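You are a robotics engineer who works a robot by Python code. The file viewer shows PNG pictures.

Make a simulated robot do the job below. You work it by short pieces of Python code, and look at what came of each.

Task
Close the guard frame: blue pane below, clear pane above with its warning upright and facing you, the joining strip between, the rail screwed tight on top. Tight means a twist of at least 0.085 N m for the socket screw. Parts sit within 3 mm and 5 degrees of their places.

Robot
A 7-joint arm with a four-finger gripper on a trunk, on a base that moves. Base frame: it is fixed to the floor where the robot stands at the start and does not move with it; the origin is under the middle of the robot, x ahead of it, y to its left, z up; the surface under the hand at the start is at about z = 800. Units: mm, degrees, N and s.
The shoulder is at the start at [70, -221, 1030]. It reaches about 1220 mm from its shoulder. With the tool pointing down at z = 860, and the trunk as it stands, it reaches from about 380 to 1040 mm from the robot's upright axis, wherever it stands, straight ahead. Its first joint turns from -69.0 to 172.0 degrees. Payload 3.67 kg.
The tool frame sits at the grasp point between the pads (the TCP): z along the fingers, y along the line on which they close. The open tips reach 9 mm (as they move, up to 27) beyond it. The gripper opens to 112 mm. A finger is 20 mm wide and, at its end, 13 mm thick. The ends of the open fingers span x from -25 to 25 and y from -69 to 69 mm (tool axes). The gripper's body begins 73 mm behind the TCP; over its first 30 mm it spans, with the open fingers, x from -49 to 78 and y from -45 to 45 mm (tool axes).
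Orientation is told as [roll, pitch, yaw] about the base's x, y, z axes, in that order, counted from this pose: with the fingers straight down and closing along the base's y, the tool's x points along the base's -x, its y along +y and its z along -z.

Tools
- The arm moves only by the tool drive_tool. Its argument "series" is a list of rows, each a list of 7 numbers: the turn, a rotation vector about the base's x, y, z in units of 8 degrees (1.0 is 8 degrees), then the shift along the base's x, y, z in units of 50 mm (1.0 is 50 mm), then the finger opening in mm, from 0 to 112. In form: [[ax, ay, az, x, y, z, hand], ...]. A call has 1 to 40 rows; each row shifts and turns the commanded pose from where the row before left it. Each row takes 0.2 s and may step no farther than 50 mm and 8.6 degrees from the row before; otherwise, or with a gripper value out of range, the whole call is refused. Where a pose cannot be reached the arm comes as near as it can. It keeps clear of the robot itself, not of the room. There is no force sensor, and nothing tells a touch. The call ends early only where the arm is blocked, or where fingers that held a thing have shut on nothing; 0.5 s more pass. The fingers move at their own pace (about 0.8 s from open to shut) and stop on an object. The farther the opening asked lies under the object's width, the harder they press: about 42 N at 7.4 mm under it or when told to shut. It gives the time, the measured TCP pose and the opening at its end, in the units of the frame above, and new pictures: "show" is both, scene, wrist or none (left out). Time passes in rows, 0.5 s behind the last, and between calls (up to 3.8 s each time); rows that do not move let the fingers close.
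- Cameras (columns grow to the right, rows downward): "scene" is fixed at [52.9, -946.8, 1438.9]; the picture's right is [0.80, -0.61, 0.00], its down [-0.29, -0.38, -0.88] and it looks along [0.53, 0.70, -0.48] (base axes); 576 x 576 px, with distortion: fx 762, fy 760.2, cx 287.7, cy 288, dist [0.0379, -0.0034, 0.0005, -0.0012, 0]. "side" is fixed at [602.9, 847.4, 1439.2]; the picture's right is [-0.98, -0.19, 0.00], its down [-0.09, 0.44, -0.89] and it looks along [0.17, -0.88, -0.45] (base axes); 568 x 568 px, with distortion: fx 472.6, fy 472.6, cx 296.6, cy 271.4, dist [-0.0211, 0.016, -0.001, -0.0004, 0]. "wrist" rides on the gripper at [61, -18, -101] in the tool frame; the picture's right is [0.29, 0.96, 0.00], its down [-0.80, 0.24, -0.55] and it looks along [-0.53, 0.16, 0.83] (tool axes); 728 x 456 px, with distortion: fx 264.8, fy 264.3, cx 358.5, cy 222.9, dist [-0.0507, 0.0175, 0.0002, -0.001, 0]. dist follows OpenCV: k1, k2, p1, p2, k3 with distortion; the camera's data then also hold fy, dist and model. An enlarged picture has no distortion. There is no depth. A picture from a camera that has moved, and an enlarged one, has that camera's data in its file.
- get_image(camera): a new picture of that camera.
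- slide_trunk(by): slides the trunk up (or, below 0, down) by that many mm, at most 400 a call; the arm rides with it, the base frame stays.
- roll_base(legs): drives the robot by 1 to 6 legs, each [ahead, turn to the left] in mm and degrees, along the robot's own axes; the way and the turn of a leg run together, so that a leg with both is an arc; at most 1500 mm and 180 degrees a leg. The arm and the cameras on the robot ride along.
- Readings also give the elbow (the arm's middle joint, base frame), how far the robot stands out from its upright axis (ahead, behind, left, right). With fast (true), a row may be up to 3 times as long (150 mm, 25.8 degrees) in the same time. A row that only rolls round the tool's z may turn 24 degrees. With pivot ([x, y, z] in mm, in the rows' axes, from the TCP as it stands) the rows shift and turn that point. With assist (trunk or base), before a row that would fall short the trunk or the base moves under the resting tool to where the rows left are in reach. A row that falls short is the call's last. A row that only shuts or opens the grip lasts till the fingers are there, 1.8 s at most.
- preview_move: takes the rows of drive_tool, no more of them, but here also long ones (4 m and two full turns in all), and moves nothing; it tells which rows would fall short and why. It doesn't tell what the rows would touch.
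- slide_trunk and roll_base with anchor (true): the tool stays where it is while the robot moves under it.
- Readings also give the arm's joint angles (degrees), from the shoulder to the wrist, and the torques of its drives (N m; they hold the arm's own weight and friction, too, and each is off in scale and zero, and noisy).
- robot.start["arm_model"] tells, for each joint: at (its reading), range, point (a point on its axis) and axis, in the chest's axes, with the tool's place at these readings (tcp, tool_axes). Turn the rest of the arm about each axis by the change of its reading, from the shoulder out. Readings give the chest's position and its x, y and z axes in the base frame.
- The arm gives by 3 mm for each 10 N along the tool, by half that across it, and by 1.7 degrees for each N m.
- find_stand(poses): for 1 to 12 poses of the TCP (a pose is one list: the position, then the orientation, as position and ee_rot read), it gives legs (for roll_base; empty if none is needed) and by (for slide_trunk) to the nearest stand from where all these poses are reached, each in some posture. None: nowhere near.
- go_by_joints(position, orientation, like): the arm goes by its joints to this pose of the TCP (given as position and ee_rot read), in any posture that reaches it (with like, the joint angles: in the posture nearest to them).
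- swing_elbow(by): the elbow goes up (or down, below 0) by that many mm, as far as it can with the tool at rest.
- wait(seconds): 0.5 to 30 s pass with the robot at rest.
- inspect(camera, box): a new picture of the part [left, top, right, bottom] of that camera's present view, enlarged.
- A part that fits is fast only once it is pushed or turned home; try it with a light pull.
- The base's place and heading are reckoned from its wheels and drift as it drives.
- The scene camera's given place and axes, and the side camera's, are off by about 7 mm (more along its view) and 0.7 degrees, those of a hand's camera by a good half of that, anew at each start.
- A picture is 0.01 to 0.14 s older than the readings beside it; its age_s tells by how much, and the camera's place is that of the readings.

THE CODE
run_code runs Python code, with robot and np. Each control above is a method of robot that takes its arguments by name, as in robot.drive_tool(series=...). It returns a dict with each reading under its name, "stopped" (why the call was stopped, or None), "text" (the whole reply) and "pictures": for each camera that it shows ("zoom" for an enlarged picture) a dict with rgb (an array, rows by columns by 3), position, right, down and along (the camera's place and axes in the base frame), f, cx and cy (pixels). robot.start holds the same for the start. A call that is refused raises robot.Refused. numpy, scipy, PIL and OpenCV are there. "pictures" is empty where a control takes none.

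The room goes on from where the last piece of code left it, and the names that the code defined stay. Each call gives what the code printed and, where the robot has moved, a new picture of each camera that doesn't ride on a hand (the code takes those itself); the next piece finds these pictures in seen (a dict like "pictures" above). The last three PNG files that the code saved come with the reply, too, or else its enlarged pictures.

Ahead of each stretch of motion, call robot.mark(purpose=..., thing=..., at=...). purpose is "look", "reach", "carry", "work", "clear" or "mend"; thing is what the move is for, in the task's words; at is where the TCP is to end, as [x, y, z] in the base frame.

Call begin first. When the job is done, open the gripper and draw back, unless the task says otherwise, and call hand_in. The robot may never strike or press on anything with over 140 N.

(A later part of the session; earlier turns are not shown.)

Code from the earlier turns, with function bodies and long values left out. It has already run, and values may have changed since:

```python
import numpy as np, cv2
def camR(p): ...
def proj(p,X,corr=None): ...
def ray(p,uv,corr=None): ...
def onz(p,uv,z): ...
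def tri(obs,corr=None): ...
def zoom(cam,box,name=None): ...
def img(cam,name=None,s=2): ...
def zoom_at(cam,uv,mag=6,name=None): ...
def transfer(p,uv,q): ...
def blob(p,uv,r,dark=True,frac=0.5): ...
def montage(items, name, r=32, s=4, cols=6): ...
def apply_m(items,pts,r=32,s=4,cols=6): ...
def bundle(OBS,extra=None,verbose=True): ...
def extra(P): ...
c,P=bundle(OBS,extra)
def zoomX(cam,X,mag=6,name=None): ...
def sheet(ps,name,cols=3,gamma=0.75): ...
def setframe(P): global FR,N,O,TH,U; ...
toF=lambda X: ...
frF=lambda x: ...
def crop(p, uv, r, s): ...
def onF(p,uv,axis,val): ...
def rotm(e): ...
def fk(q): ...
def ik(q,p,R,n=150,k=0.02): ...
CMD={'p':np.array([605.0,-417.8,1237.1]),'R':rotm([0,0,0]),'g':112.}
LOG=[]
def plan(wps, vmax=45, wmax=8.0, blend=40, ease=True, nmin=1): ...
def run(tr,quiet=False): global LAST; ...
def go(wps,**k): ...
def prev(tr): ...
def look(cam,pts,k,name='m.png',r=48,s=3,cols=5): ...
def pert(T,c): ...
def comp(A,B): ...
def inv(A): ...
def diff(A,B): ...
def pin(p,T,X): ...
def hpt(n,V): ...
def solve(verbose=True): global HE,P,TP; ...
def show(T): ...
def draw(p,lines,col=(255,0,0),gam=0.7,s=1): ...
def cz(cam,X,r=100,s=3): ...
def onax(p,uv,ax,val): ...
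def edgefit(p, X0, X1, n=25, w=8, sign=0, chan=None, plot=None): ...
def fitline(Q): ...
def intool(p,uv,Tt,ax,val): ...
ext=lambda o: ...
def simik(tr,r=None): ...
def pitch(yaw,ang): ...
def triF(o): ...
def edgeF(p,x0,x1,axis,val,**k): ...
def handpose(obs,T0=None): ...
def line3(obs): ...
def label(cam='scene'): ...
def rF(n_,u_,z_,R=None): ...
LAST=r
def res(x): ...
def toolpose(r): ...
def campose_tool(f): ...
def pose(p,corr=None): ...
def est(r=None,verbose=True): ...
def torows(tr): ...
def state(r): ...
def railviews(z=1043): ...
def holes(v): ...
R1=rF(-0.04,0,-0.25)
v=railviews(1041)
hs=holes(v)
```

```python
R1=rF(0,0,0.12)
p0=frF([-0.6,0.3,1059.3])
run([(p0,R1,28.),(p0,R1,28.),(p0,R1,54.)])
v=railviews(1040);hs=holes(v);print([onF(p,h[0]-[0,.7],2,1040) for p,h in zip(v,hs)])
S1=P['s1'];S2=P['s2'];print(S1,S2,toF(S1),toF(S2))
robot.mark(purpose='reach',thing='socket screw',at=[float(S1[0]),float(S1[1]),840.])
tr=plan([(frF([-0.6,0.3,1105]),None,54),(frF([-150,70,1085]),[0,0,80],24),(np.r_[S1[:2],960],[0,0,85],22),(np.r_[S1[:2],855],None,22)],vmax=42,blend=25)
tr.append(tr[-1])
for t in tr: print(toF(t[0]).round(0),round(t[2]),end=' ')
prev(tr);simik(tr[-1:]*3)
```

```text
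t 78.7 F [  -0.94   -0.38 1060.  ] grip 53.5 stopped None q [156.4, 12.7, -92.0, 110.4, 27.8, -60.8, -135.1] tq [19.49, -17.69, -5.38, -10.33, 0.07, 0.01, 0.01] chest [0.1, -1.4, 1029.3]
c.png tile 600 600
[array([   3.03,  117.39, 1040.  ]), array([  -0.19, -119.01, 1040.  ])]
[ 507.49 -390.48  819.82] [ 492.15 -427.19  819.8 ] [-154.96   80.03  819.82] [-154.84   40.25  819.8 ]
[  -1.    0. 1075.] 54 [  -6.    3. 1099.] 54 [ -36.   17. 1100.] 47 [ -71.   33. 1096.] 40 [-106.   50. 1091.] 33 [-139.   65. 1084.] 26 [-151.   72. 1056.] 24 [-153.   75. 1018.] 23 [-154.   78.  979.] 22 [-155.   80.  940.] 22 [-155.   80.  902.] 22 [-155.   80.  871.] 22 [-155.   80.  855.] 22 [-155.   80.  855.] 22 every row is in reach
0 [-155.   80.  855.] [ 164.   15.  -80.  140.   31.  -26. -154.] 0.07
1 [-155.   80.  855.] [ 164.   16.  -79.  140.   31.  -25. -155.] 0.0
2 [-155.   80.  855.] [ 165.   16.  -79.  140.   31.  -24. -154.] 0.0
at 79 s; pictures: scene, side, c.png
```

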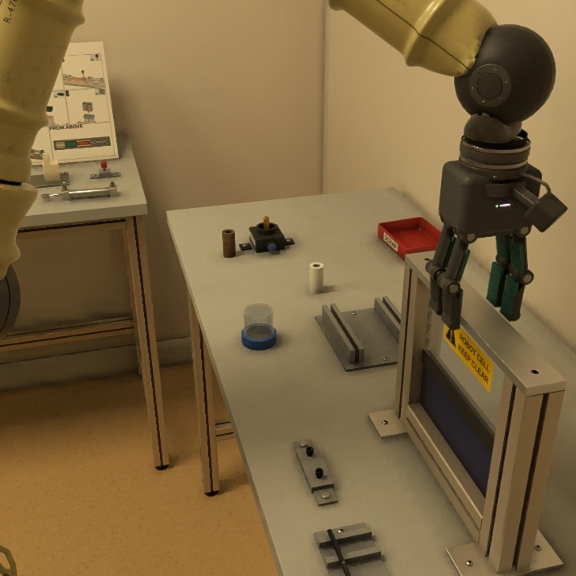

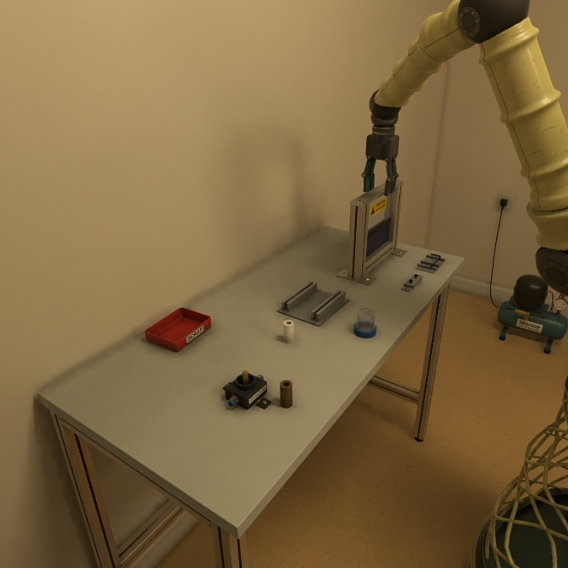

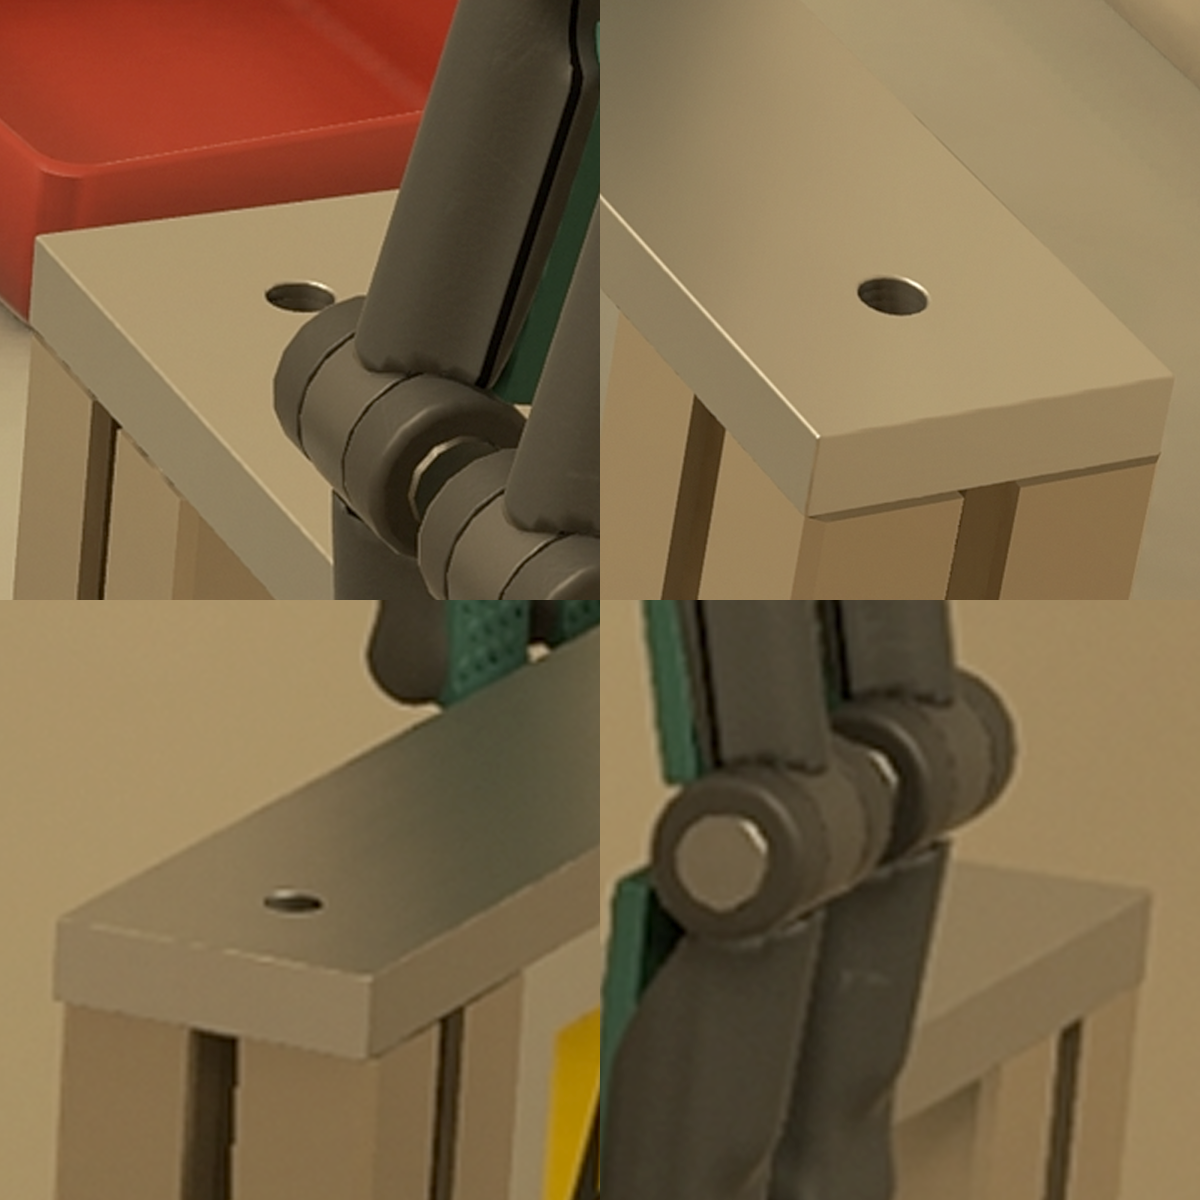

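```python
print('A hole',triF([(v[0],(300.5,296)),(v[2],(293,300))]),onF(v[0],(300.5,296),2,1040))
print('B hole',onF(v[1],(293.5,295),2,1040))
print('A front corner',triF([(v[0],(36,237)),(v[2],(373,378))]))
print('B front corner',triF([(v[1],(220,438)),(v[3],(550,290))]))
```

```text
A hole (array([   0.45,  120.78, 1040.07]), array([0.07, 0.07])) [   0.41  120.8  1040.  ]
B hole [  -0.17 -119.04 1040.  ]
A front corner (array([ -19.49,  140.48, 1039.81]), array([0.06, 0.06]))
B front corner (array([ -20.08, -138.85, 1039.84]), array([0.07, 0.07]))
at 79 s; pictures: none, as the robot has not moved
```

```python
run(tr)
A_,B_,f_=est()
img('wrist','w.png')
it3=look('wrist',{'s1':S1,'s2':S2},None,r=100,s=3)
v=[zoomX('scene',S1+[0,0,15],6),cz('side',S1+[0,0,10],75,4)]
sheet(v,'c.png',gamma=0.6)
```

```text
t 81.8 F [-155.04   80.48  856.1 ] grip 22.7 stopped None q [163.3, 15.6, -79.1, 140.1, 32.8, -25.3, -156.5] tq [14.46, -15.83, -1.41, -5.66, 0.06, 0.06, 0.08] chest [0.1, -1.3, 1030.0]
tcp  F [-155.04   80.48  856.1 ] rot(n,u,z) [ 0.07  0.21 18.01]
cam  F [-155.18   79.89  856.45] rot(n,u,z) [-0.17  0.18 18.14]
cmd  F [-154.96   80.03  855.  ] rot(n,u,z) [ 0.    0.   17.84]
c.png tile 600 600
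at 82 s; pictures: scene, side, w.png, m.png, c.png
```

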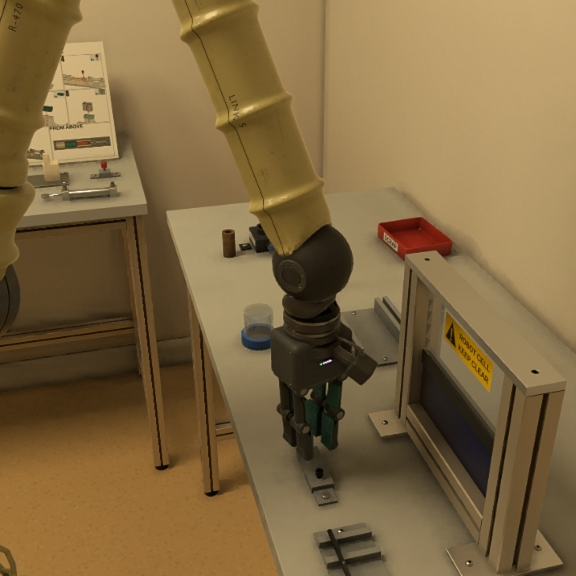

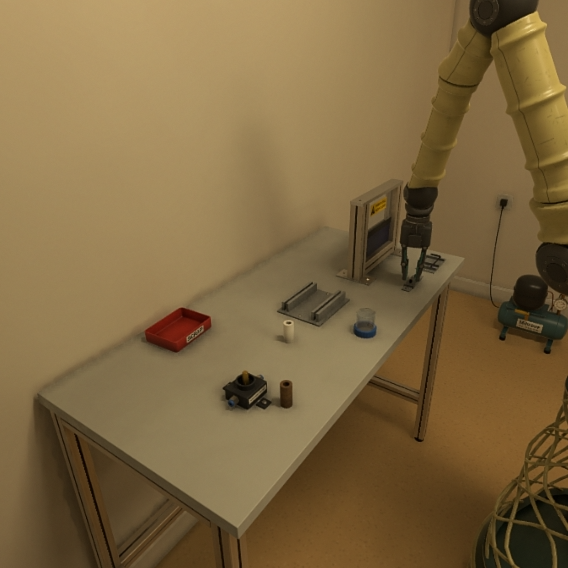

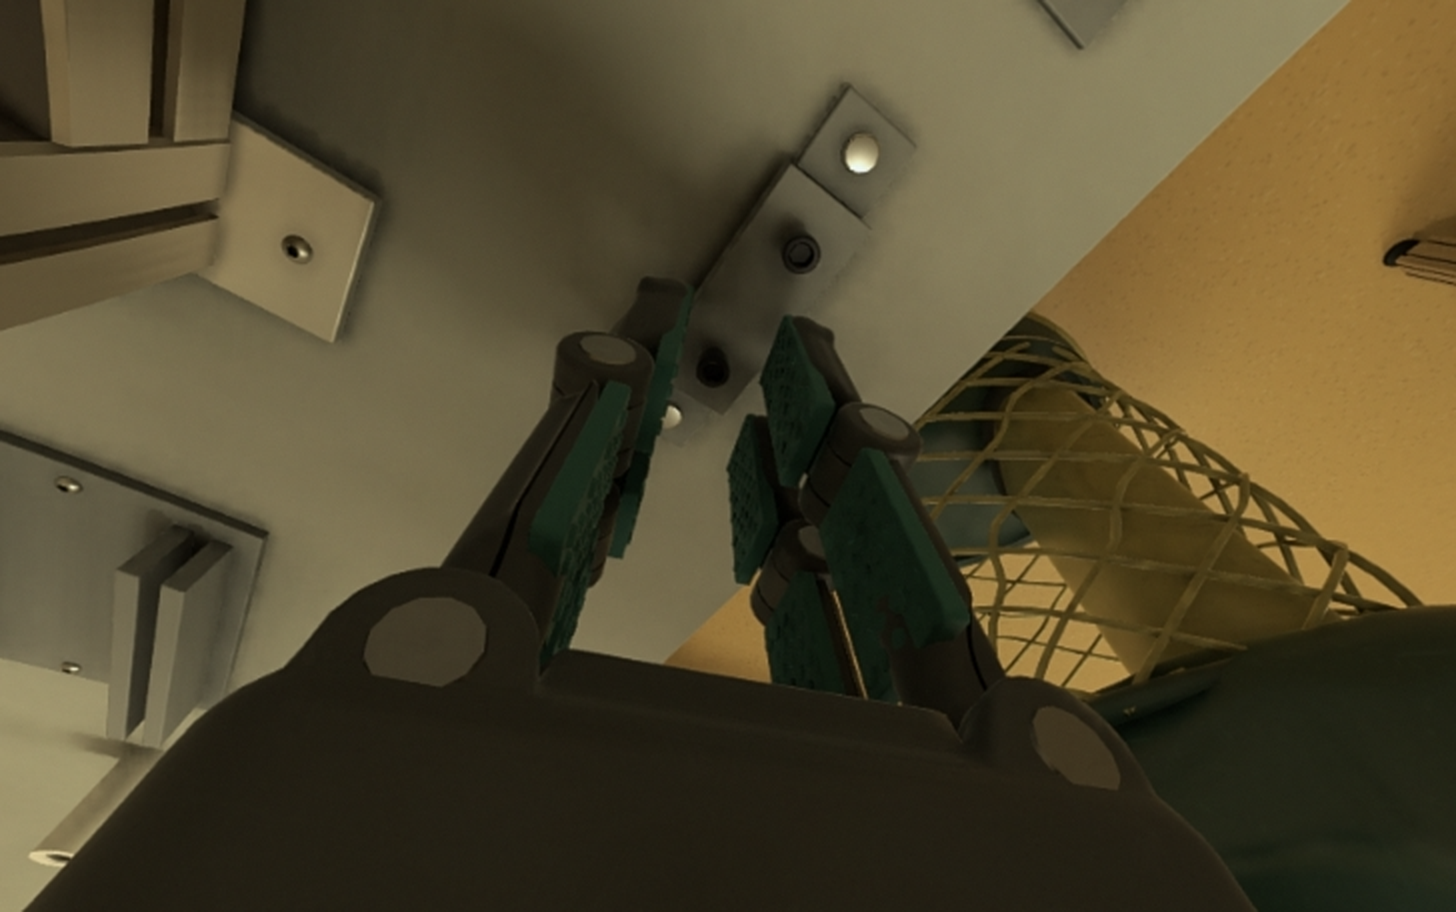

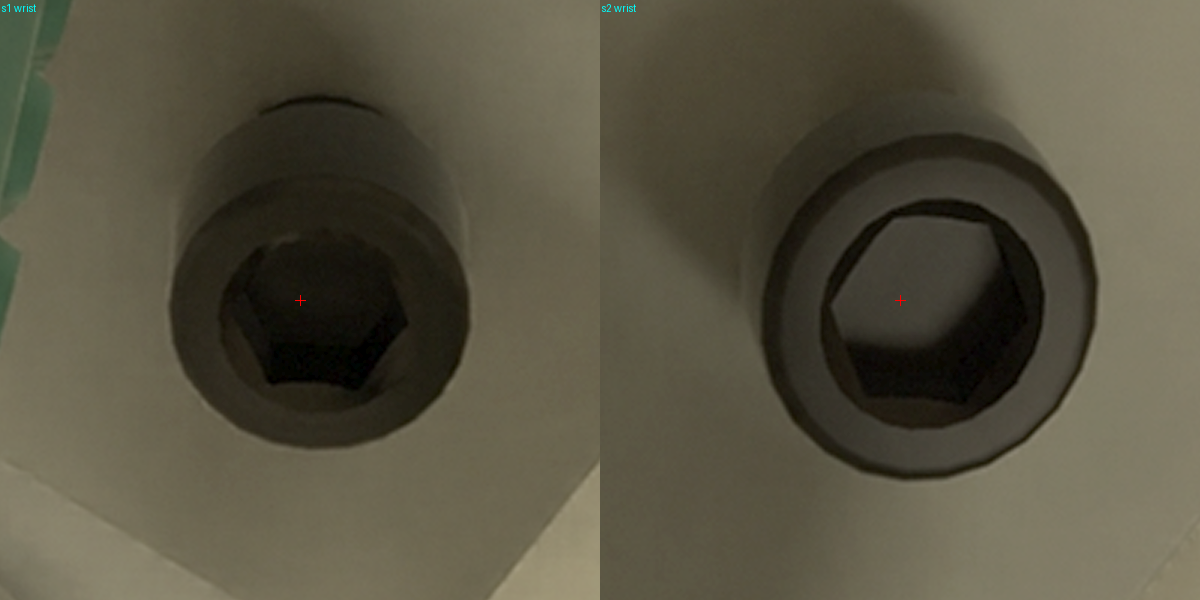

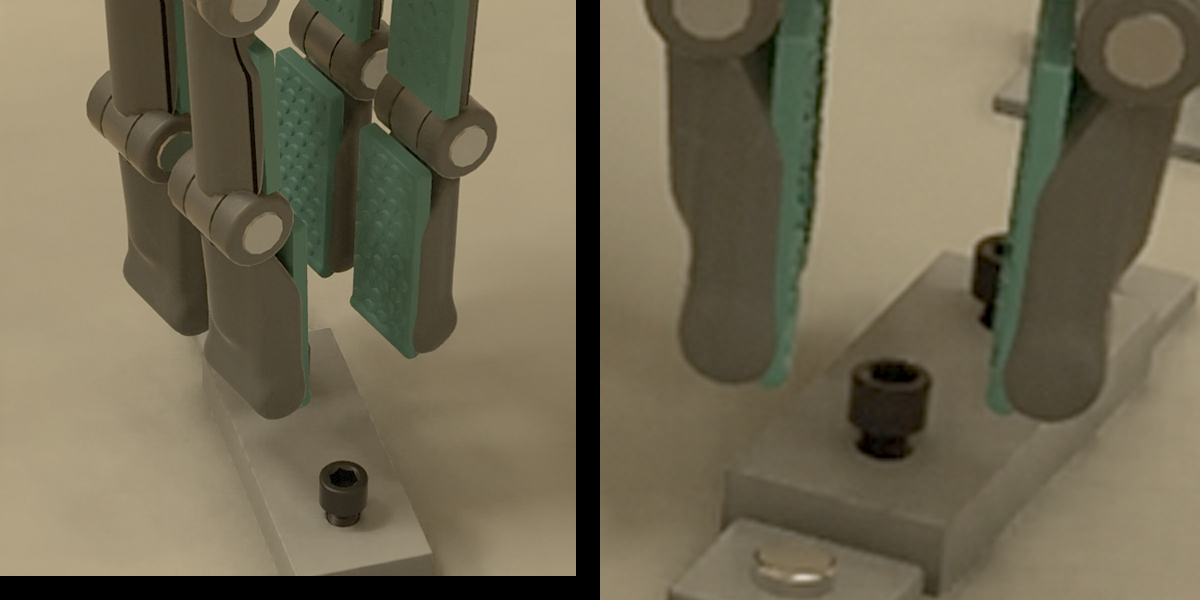

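```python
o3=apply_m(it3,[(320,317),(932,311)],r=100,s=3,cols=5)
I3=(np.zeros(3),np.eye(3))
def wtool(p,uv,z): q=dict(p);q['T']=I3;return onax(q,uv,2,z)
for z in (35.4,36.4,37.4):
    q=[wtool(p,uv,z) for l,p,uv in o3];print(q,np.linalg.norm(q[0]-q[1]))
def onvert(p,uv,X):
    # point on ray closest to the vertical line through X
    t,d=ray(p,uv);s=((X[:2]-t[:2])@d[:2])/(d[:2]@d[:2]);return t+s*d
dirc=(S2-pose(v[0])[0]);dirc[2]=0;dirc/=np.linalg.norm(dirc)
print('top',onvert(v[0],(344,475),S2),'head bottom',onvert(v[0],(343,517),S2-5*dirc),'holder',onvert(v[0],(343,526),S2-3.5*dirc))
Tn=pert(A_,np.r_[A_[1].T@diff(A_,B_)[:3]/2,A_[1].T@diff(A_,B_)[3:]/2])
print('pads',[intool(v[0],uv,Tn,1,-11.4) for uv in[(412,358),(352,304),(328,277)]])
```

```text
[array([ 0.02,  0.25, 35.4 ]), array([37.93, 12.6 , 35.4 ])] 39.86740421536397
[array([-0.44,  0.38, 36.4 ]), array([37.74, 12.82, 36.4 ])] 40.15772115900342
[array([-0.91,  0.5 , 37.4 ]), array([37.55, 13.03, 37.4 ])] 40.448038102642855
top [ 492.21 -427.24  819.91] head bottom [ 488.91 -431.    813.55] holder [ 489.91 -429.88  809.83]
pads [array([ 28.22, -11.4 ,  24.65]), array([  7.34, -11.4 ,  25.4 ]), array([ -1.24, -11.4 ,  24.31])]
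at 82 s; pictures: none, as the robot has not moved
```

```python
p0=np.r_[(CMD['p']+CMD['R']@np.array([-0.2,0.3,0]))[:2],837.8];R1=CMD['R']
tr=plan([(p0,None,15)],vmax=8);tr.append((p0,R1,0.))
run(tr)
A_,B_,f_=est()
v=[cz('scene',S1+[0,0,0],150,2),cz('side',S1+[0,0,0],50,6),cz('wrist',S1,200,1.5)]
sheet(v,'c.png',gamma=0.5)
```

```text
t 83.4 F [-155.25   80.72  838.1 ] grip 0.0 stopped None q [164.2, 17.9, -78.2, 140.6, 33.2, -21.8, -156.7] tq [13.87, -15.87, -1.4, -5.11, 0.07, 0.14, 0.1] chest [0.2, -1.3, 1030.0]
tcp  F [-155.25   80.72  838.1 ] rot(n,u,z) [-0.18 -0.13 18.01]
cam  F [-154.99   79.32  838.36] rot(n,u,z) [-0.26 -0.25 18.01]
cmd  F [-155.3    80.13  837.8 ] rot(n,u,z) [ 0.    0.   17.84]
c.png tile 600 600
at 83 s; pictures: scene, side, c.png
```

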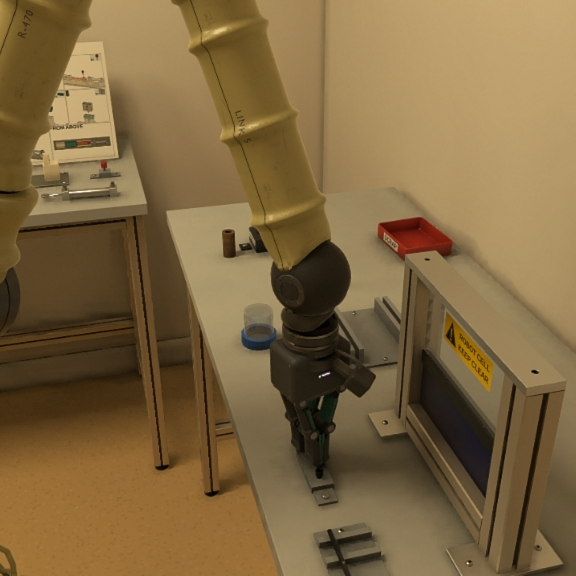

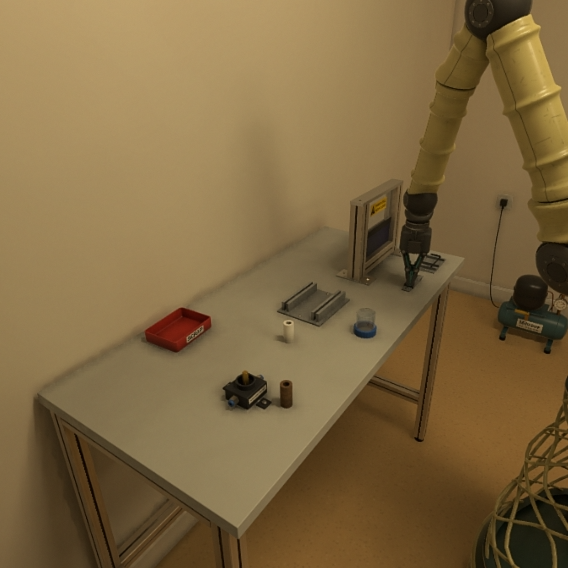

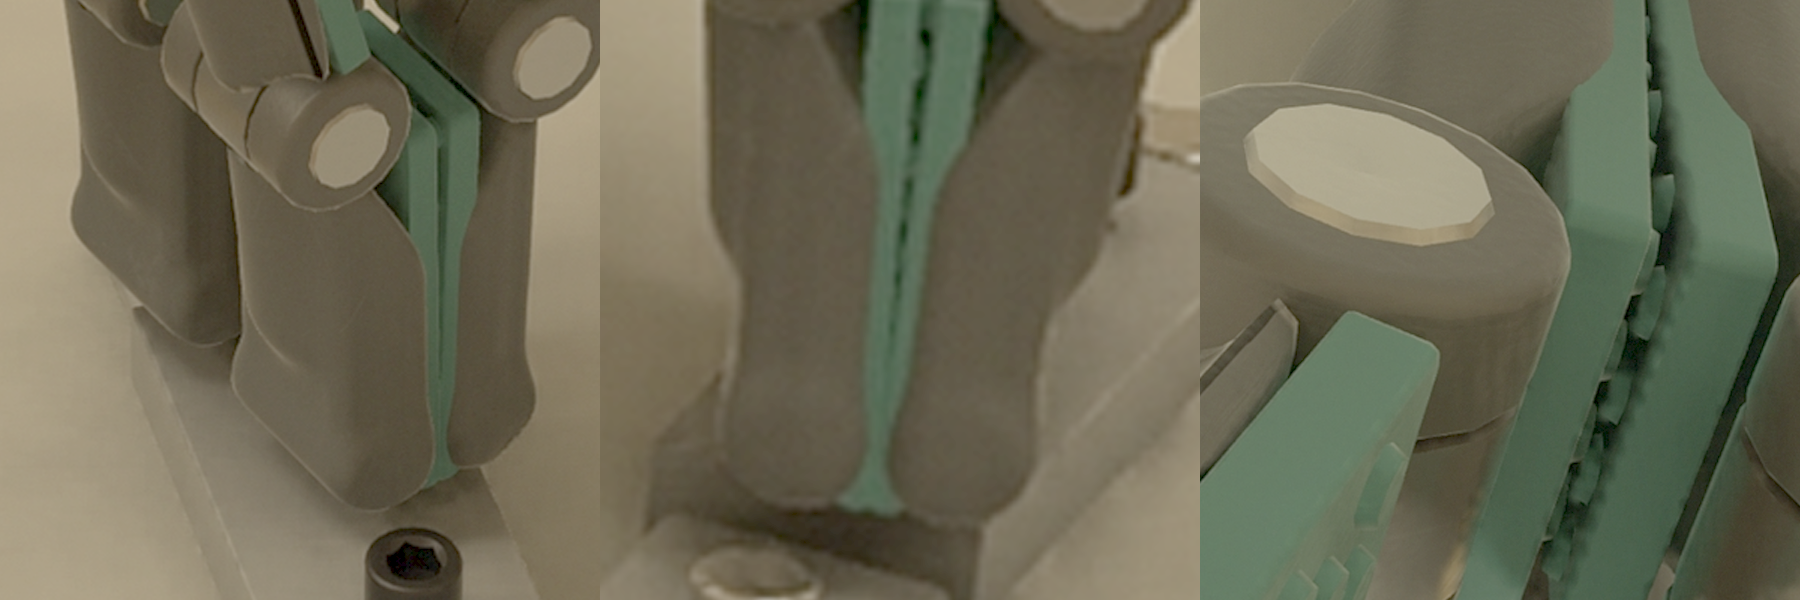

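```python
XO=14.
p1=p0-R1[:,0]*XO+[0,0,0.8]
robot.mark(purpose='mend',thing='socket screw',at=p1.tolist())
tr=[(p0,R1,18.),(p0*.5+p1*.5,R1,18.),(p1,R1,18.),(p1,R1,0.)]
prev(tr);run(tr)
A_,B_,f_=est()
v=[cz('scene',S1+[0,0,0],150,2),cz('side',S1+[0,0,0],50,6),cz('wrist',S1,150,2)]
sheet(v,'c.png',gamma=0.5)
```

```text
every row is in reach
t 85.2 F [-159.26   94.32  837.8 ] grip 9.6 stopped None q [163.8, 17.0, -76.5, 141.5, 33.6, -21.4, -155.5] tq [15.52, -14.11, -0.9, -4.84, 0.08, 0.13, 0.04] chest [0.1, -1.3, 1030.0]
tcp  F [-159.26   94.32  837.8 ] rot(n,u,z) [-0.3  -0.05 18.01]
cam  F [-158.49   93.77  838.51] rot(n,u,z) [-0.29 -0.08 18.18]
cmd  F [-159.59   93.46  838.6 ] rot(n,u,z) [ 0.    0.   17.84]
c.png tile 600 600
at 85 s; pictures: scene, side, c.png
```

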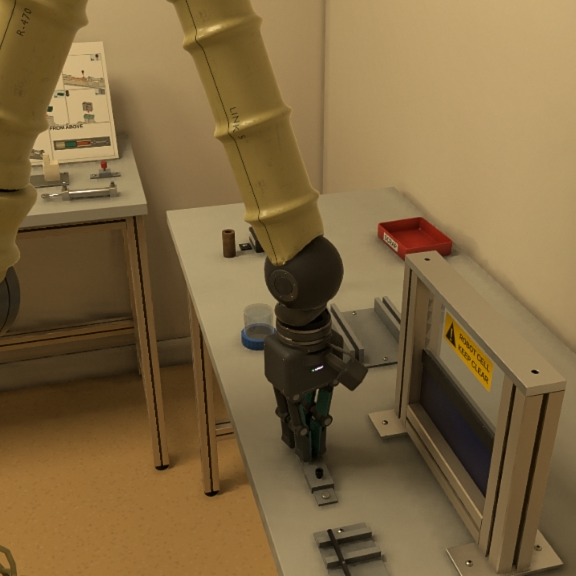

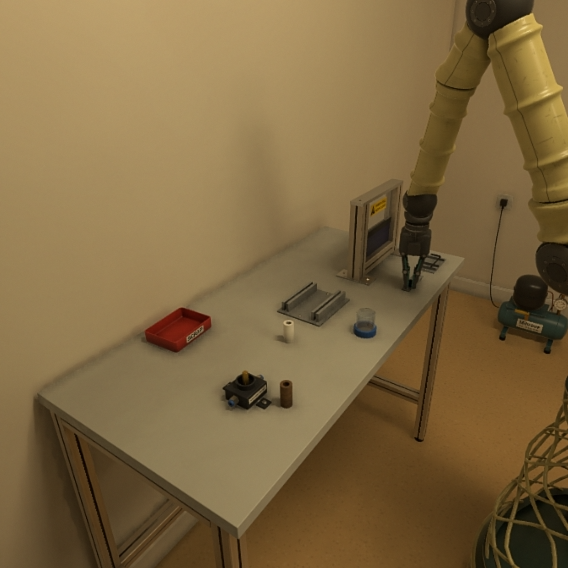

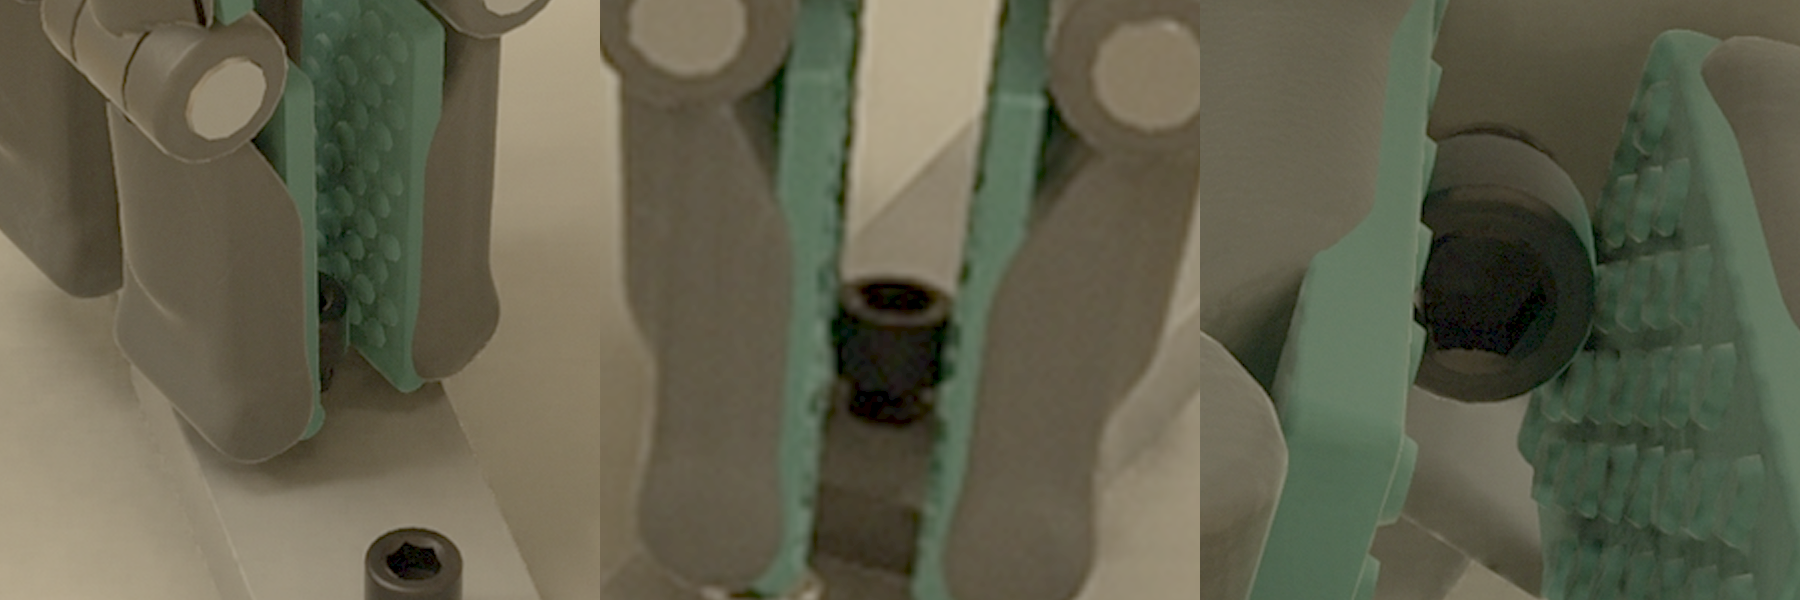

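```python
sp=wtool(v[2],(281,297),18.4);print(sp)
def tcp_for(X,R,off): return np.asarray(X)-R@np.array([off[0],off[1],0])
RA=rotm([0,0,92]);pA=tcp_for(frF([0.3,120.5,1082]),RA,sp)
robot.mark(purpose='carry',thing='socket screw',at=(pA-[0,0,14]).tolist())
p0=CMD['p'];tr=[(p0+[0,0,z],CMD['R'],0.) for z in(4,12,26)];c0=dict(CMD);CMD['p']=tr[-1][0]
tr+=plan([(frF([-100,110,1100]),RA,None),(pA+[0,0,16],None,None),(pA,None,None)],vmax=36,blend=25);CMD.update(c0);tr.append(tr[-1])
prev(tr);run(tr)
A_,B_,f_=est()
def screwviews(X,zw=18.4):
    f=img('wrist');f['T']=I3;z=zoom_at('wrist',proj(f,np.array([sp[0],sp[1],zw])));z['T']=I3
    v=[cz('scene',X,75,4),cz('side',X,37.5,8),crop(z,proj(z,np.array([sp[0],sp[1],zw])),150,2)]
    sheet(v,'c.png',gamma=0.5);return v
v=screwviews(frF([0,120,1048]))
```

```text
[14.11  0.09 18.4 ]
every row is in reach
t 88.9 F [  -5.07  133.11 1083.6 ] grip 9.6 stopped None q [157.0, 3.2, -80.3, 113.6, 25.0, -61.6, -145.5] tq [25.03, -13.35, -4.07, -11.01, 0.2, 0.28, 0.05] chest [0.1, -1.4, 1030.0]
tcp  F [  -5.07  133.11 1083.6 ] rot(n,u,z) [-0.24  0.15 24.51]
cam  F [  -6.06  133.2  1082.73] rot(n,u,z) [-0.28  0.13 24.68]
cmd  F [  -5.54  133.34 1082.  ] rot(n,u,z) [ 0.    0.   24.84]
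c.png tile 600 600
at 89 s; pictures: scene, side, c.png
```

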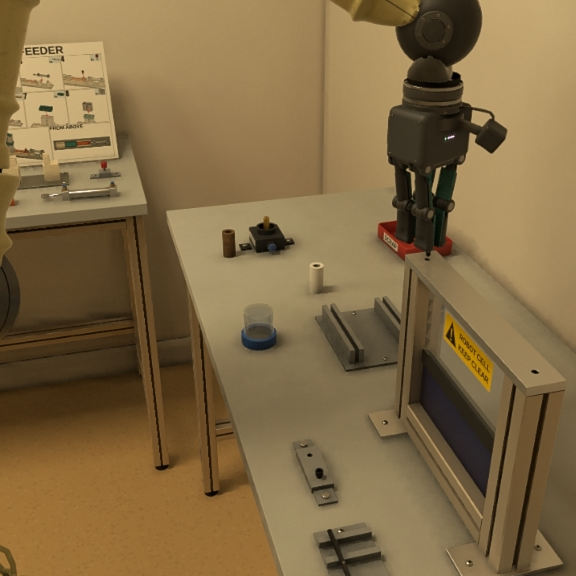

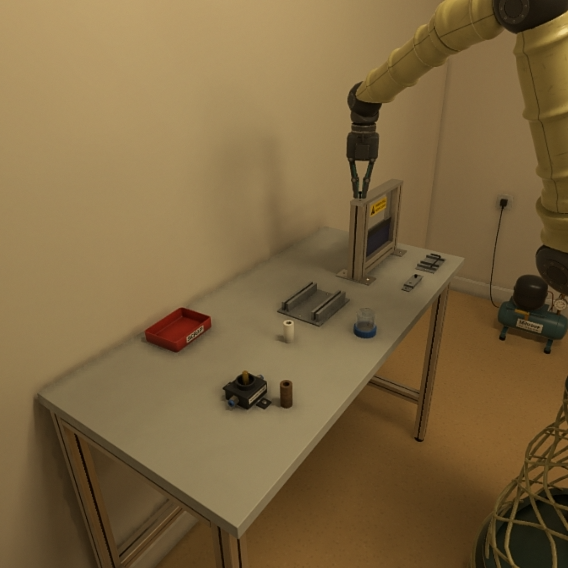

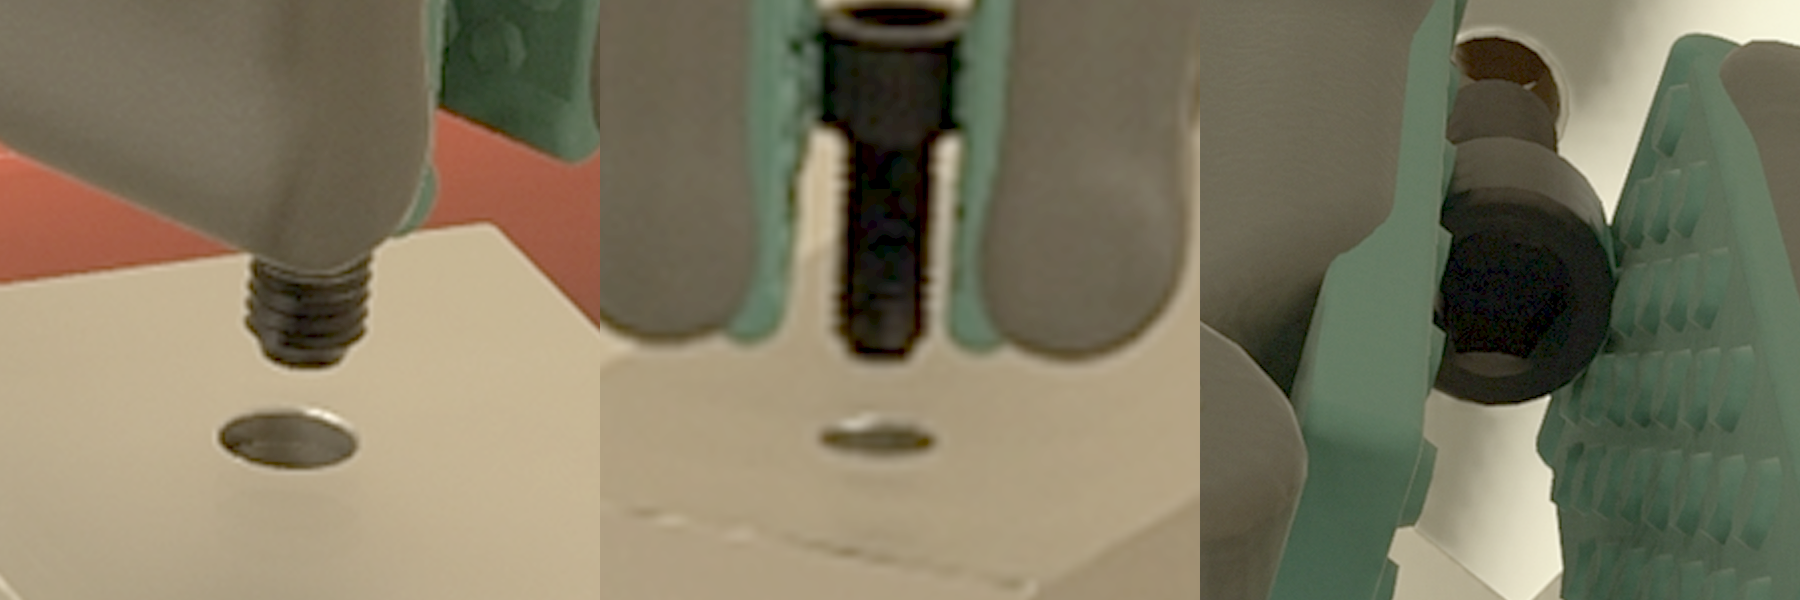

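```python
tip=triF([(v[0],(304,351)),(v[1],(282,352))]);hole=triF([(v[0],(288,438)),(v[1],(278,436))]);print(tip,hole)
print('head top',onF(v[1],(292,17),1,120),'under',onF(v[1],(290,128),1,120))
e=hole[0]-tip[0];assert np.abs(e[:2]).max()<1.6
c=toF(CMD['p']);R1=CMD['R'];zt=c[2]-(tip[0][2]-1040)   # cmd z with tip at rail top
a1=c[:2]+e[:2]*0.8;a2=c[:2]+(np.array([0,120])-tip[0][:2])
tr=[(frF(np.r_[a1,zt+d]),R1,0.) for d in(3,1,-0.5,-2.5)]+[(frF(np.r_[a2,zt+d]),R1,0.) for d in(-5,-7.5,-9,-10.3,-11.5)]
run(tr)
A_,B_,f_=est()
v=screwviews(frF([0,120,1044]))
```

```text
(array([   0.71,  120.48, 1044.89]), array([0.01, 0.01])) (array([   0.45,  120.85, 1039.99]), array([0.03, 0.03]))
head top [   1.56  120.   1064.52] under [   1.27  120.   1058.  ]
t 90.8 F [  -5.34  133.   1067.7 ] grip 9.6 stopped None q [156.7, 3.9, -79.7, 114.6, 25.4, -59.8, -145.8] tq [24.22, -11.34, -3.53, -8.61, 0.1, 0.26, 0.05] chest [-0.4, 0.2, 1030.9]
tcp  F [  -5.34  133.   1067.7 ] rot(n,u,z) [-0.34  0.13 24.51]
cam  F [  -6.16  131.84 1069.03] rot(n,u,z) [-0.37  0.09 24.54]
cmd  F [  -6.25  132.86 1065.61] rot(n,u,z) [ 0.    0.   24.84]
c.png tile 600 600
at 91 s; pictures: scene, side, c.png
```

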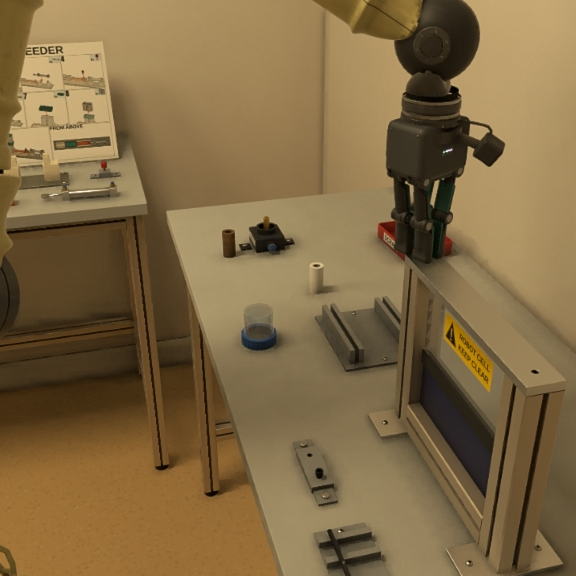

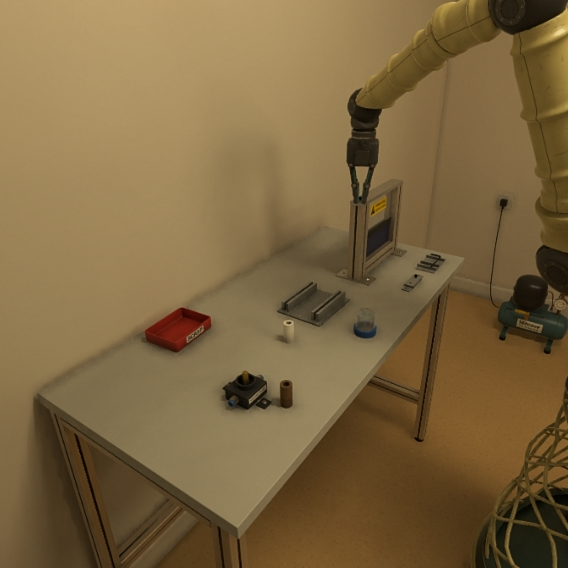

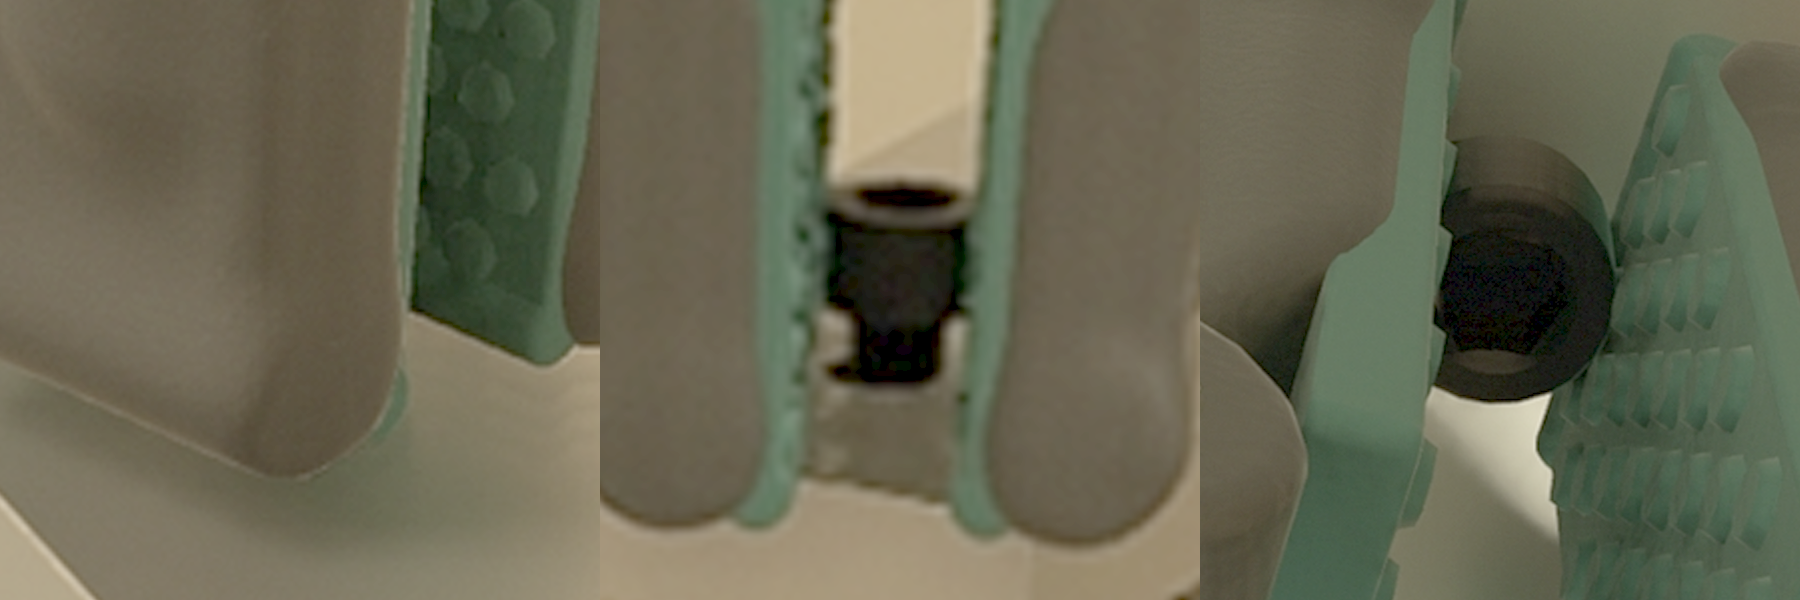

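```python
print('head top',onF(v[1],(302,198),1,120),'under',onF(v[1],(299,310),1,120))
sp2=wtool(v[2],(298,294),18.4);print(sp2)
vr=railviews(1040);print(onF(vr[1],holes([vr[1]])[0][0]-[0,.7],2,1040))
YAW=92.
def turn(C,off,y0,y1,z0,z1,g_,step):
    T_=abs(y1-y0)/step;n=int(np.ceil(T_))
    while True:
        w_=np.array([min(1,(i+1)/2.5,(n-i)/2.5) for i in range(n)])
        if w_.sum()/w_.max()>=T_:break
        n+=1
    out=[]
    for s in np.cumsum(w_)/w_.sum():
        R=rotm([0,0,y0+(y1-y0)*s]);out.append((tcp_for(frF([C[0],C[1],z0+(z1-z0)*s]),R,off),R,g_))
    return out
CA=toF(CMD['p']+CMD['R']@np.array([sp[0],0,0]))[:2];print(CA)
tr=turn(CA,[14.1,0],92,92-305,1065.8,1065.0,0.,12)
print(len(tr),robot.preview_move(series=torows(tr))['text'])
```

```text
head top [   0.26  120.   1050.04] under [   0.03  120.   1043.4 ]
[14.34 -0.06 18.4 ]
c.png tile 600 600
[  -0.2  -118.99 1040.  ]
[ -0.32 120.06]
28 every row is in reach
at 91 s; pictures: scene, side, c.png
```

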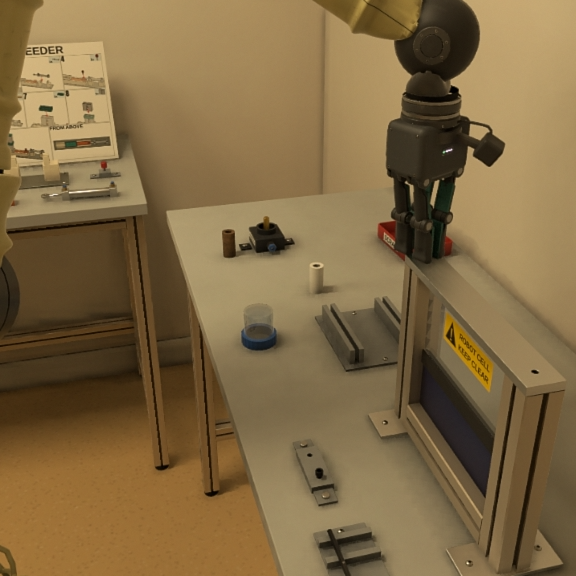

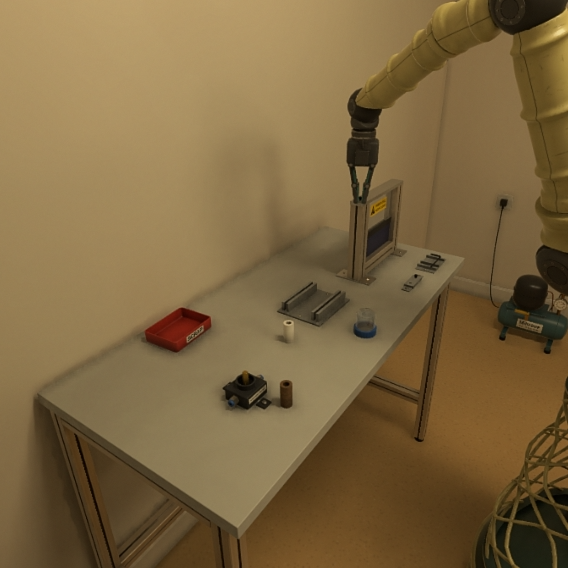

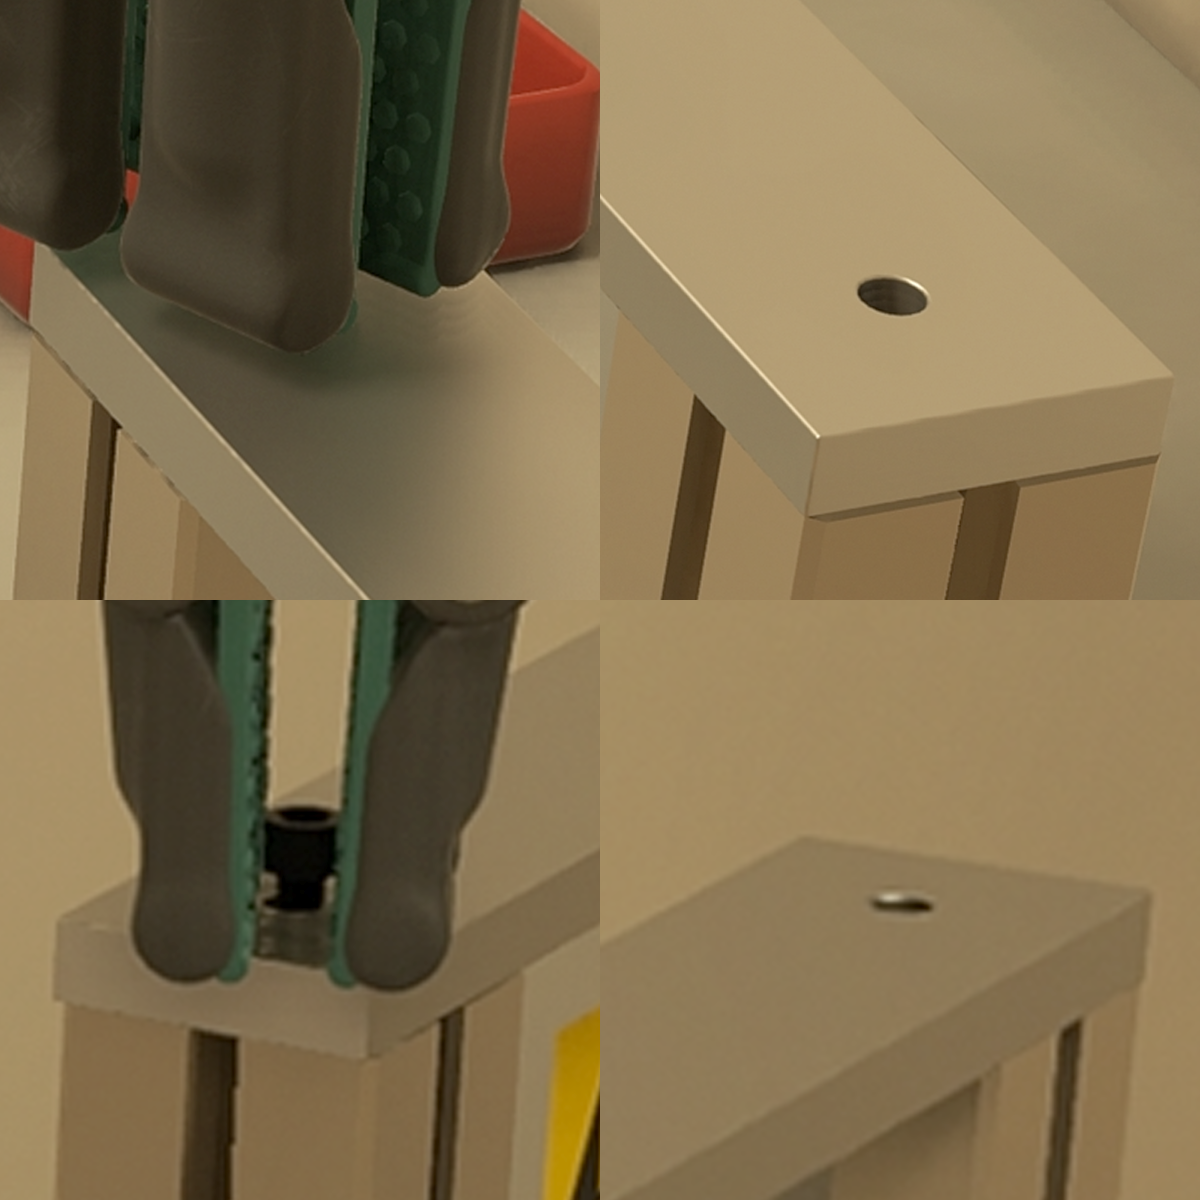

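```python
def run(tr,quiet=False,fast=False):
    global LAST
    r=robot.drive_tool(series=torows(tr),**({'fast':True} if fast else {}));LAST=r
    CMD.update(p=tr[-1][0],R=tr[-1][1],g=tr[-1][2]);LOG.append((dict(CMD),r))
    if not quiet: state(r)
    if r['stopped']: print(r['text'])
    return r
tr=turn([-0.2,120.0],[14.2,0],92,-88,1065.7,1065.3,0.,8.4)
robot.mark(purpose='work',thing='socket screw',at=tr[-1][0].tolist())
run(tr)
A_,B_,f_=est()
v=screwviews(frF([0,120,1044]))
```

```text
t 96.2 F [   6.46  106.6  1067.6 ] grip 9.6 stopped None q [117.6, 9.5, -106.9, 112.6, 60.6, -90.1, 0.3] tq [41.16, -7.02, -9.51, -6.88, 0.63, 0.23, 0.08] chest [1.4, 0.1, 1029.1]
tcp  F [   6.46  106.6  1067.6 ] rot(n,u,z) [   0.02    0.57 -155.49]
cam  F [   5.77  106.8  1068.86] rot(n,u,z) [   0.04    0.56 -155.42]
cmd  F [   5.77  107.11 1065.3 ] rot(n,u,z) [   0.      0.   -155.16]
c.png tile 600 600
at 96 s; pictures: scene, side, c.png
```

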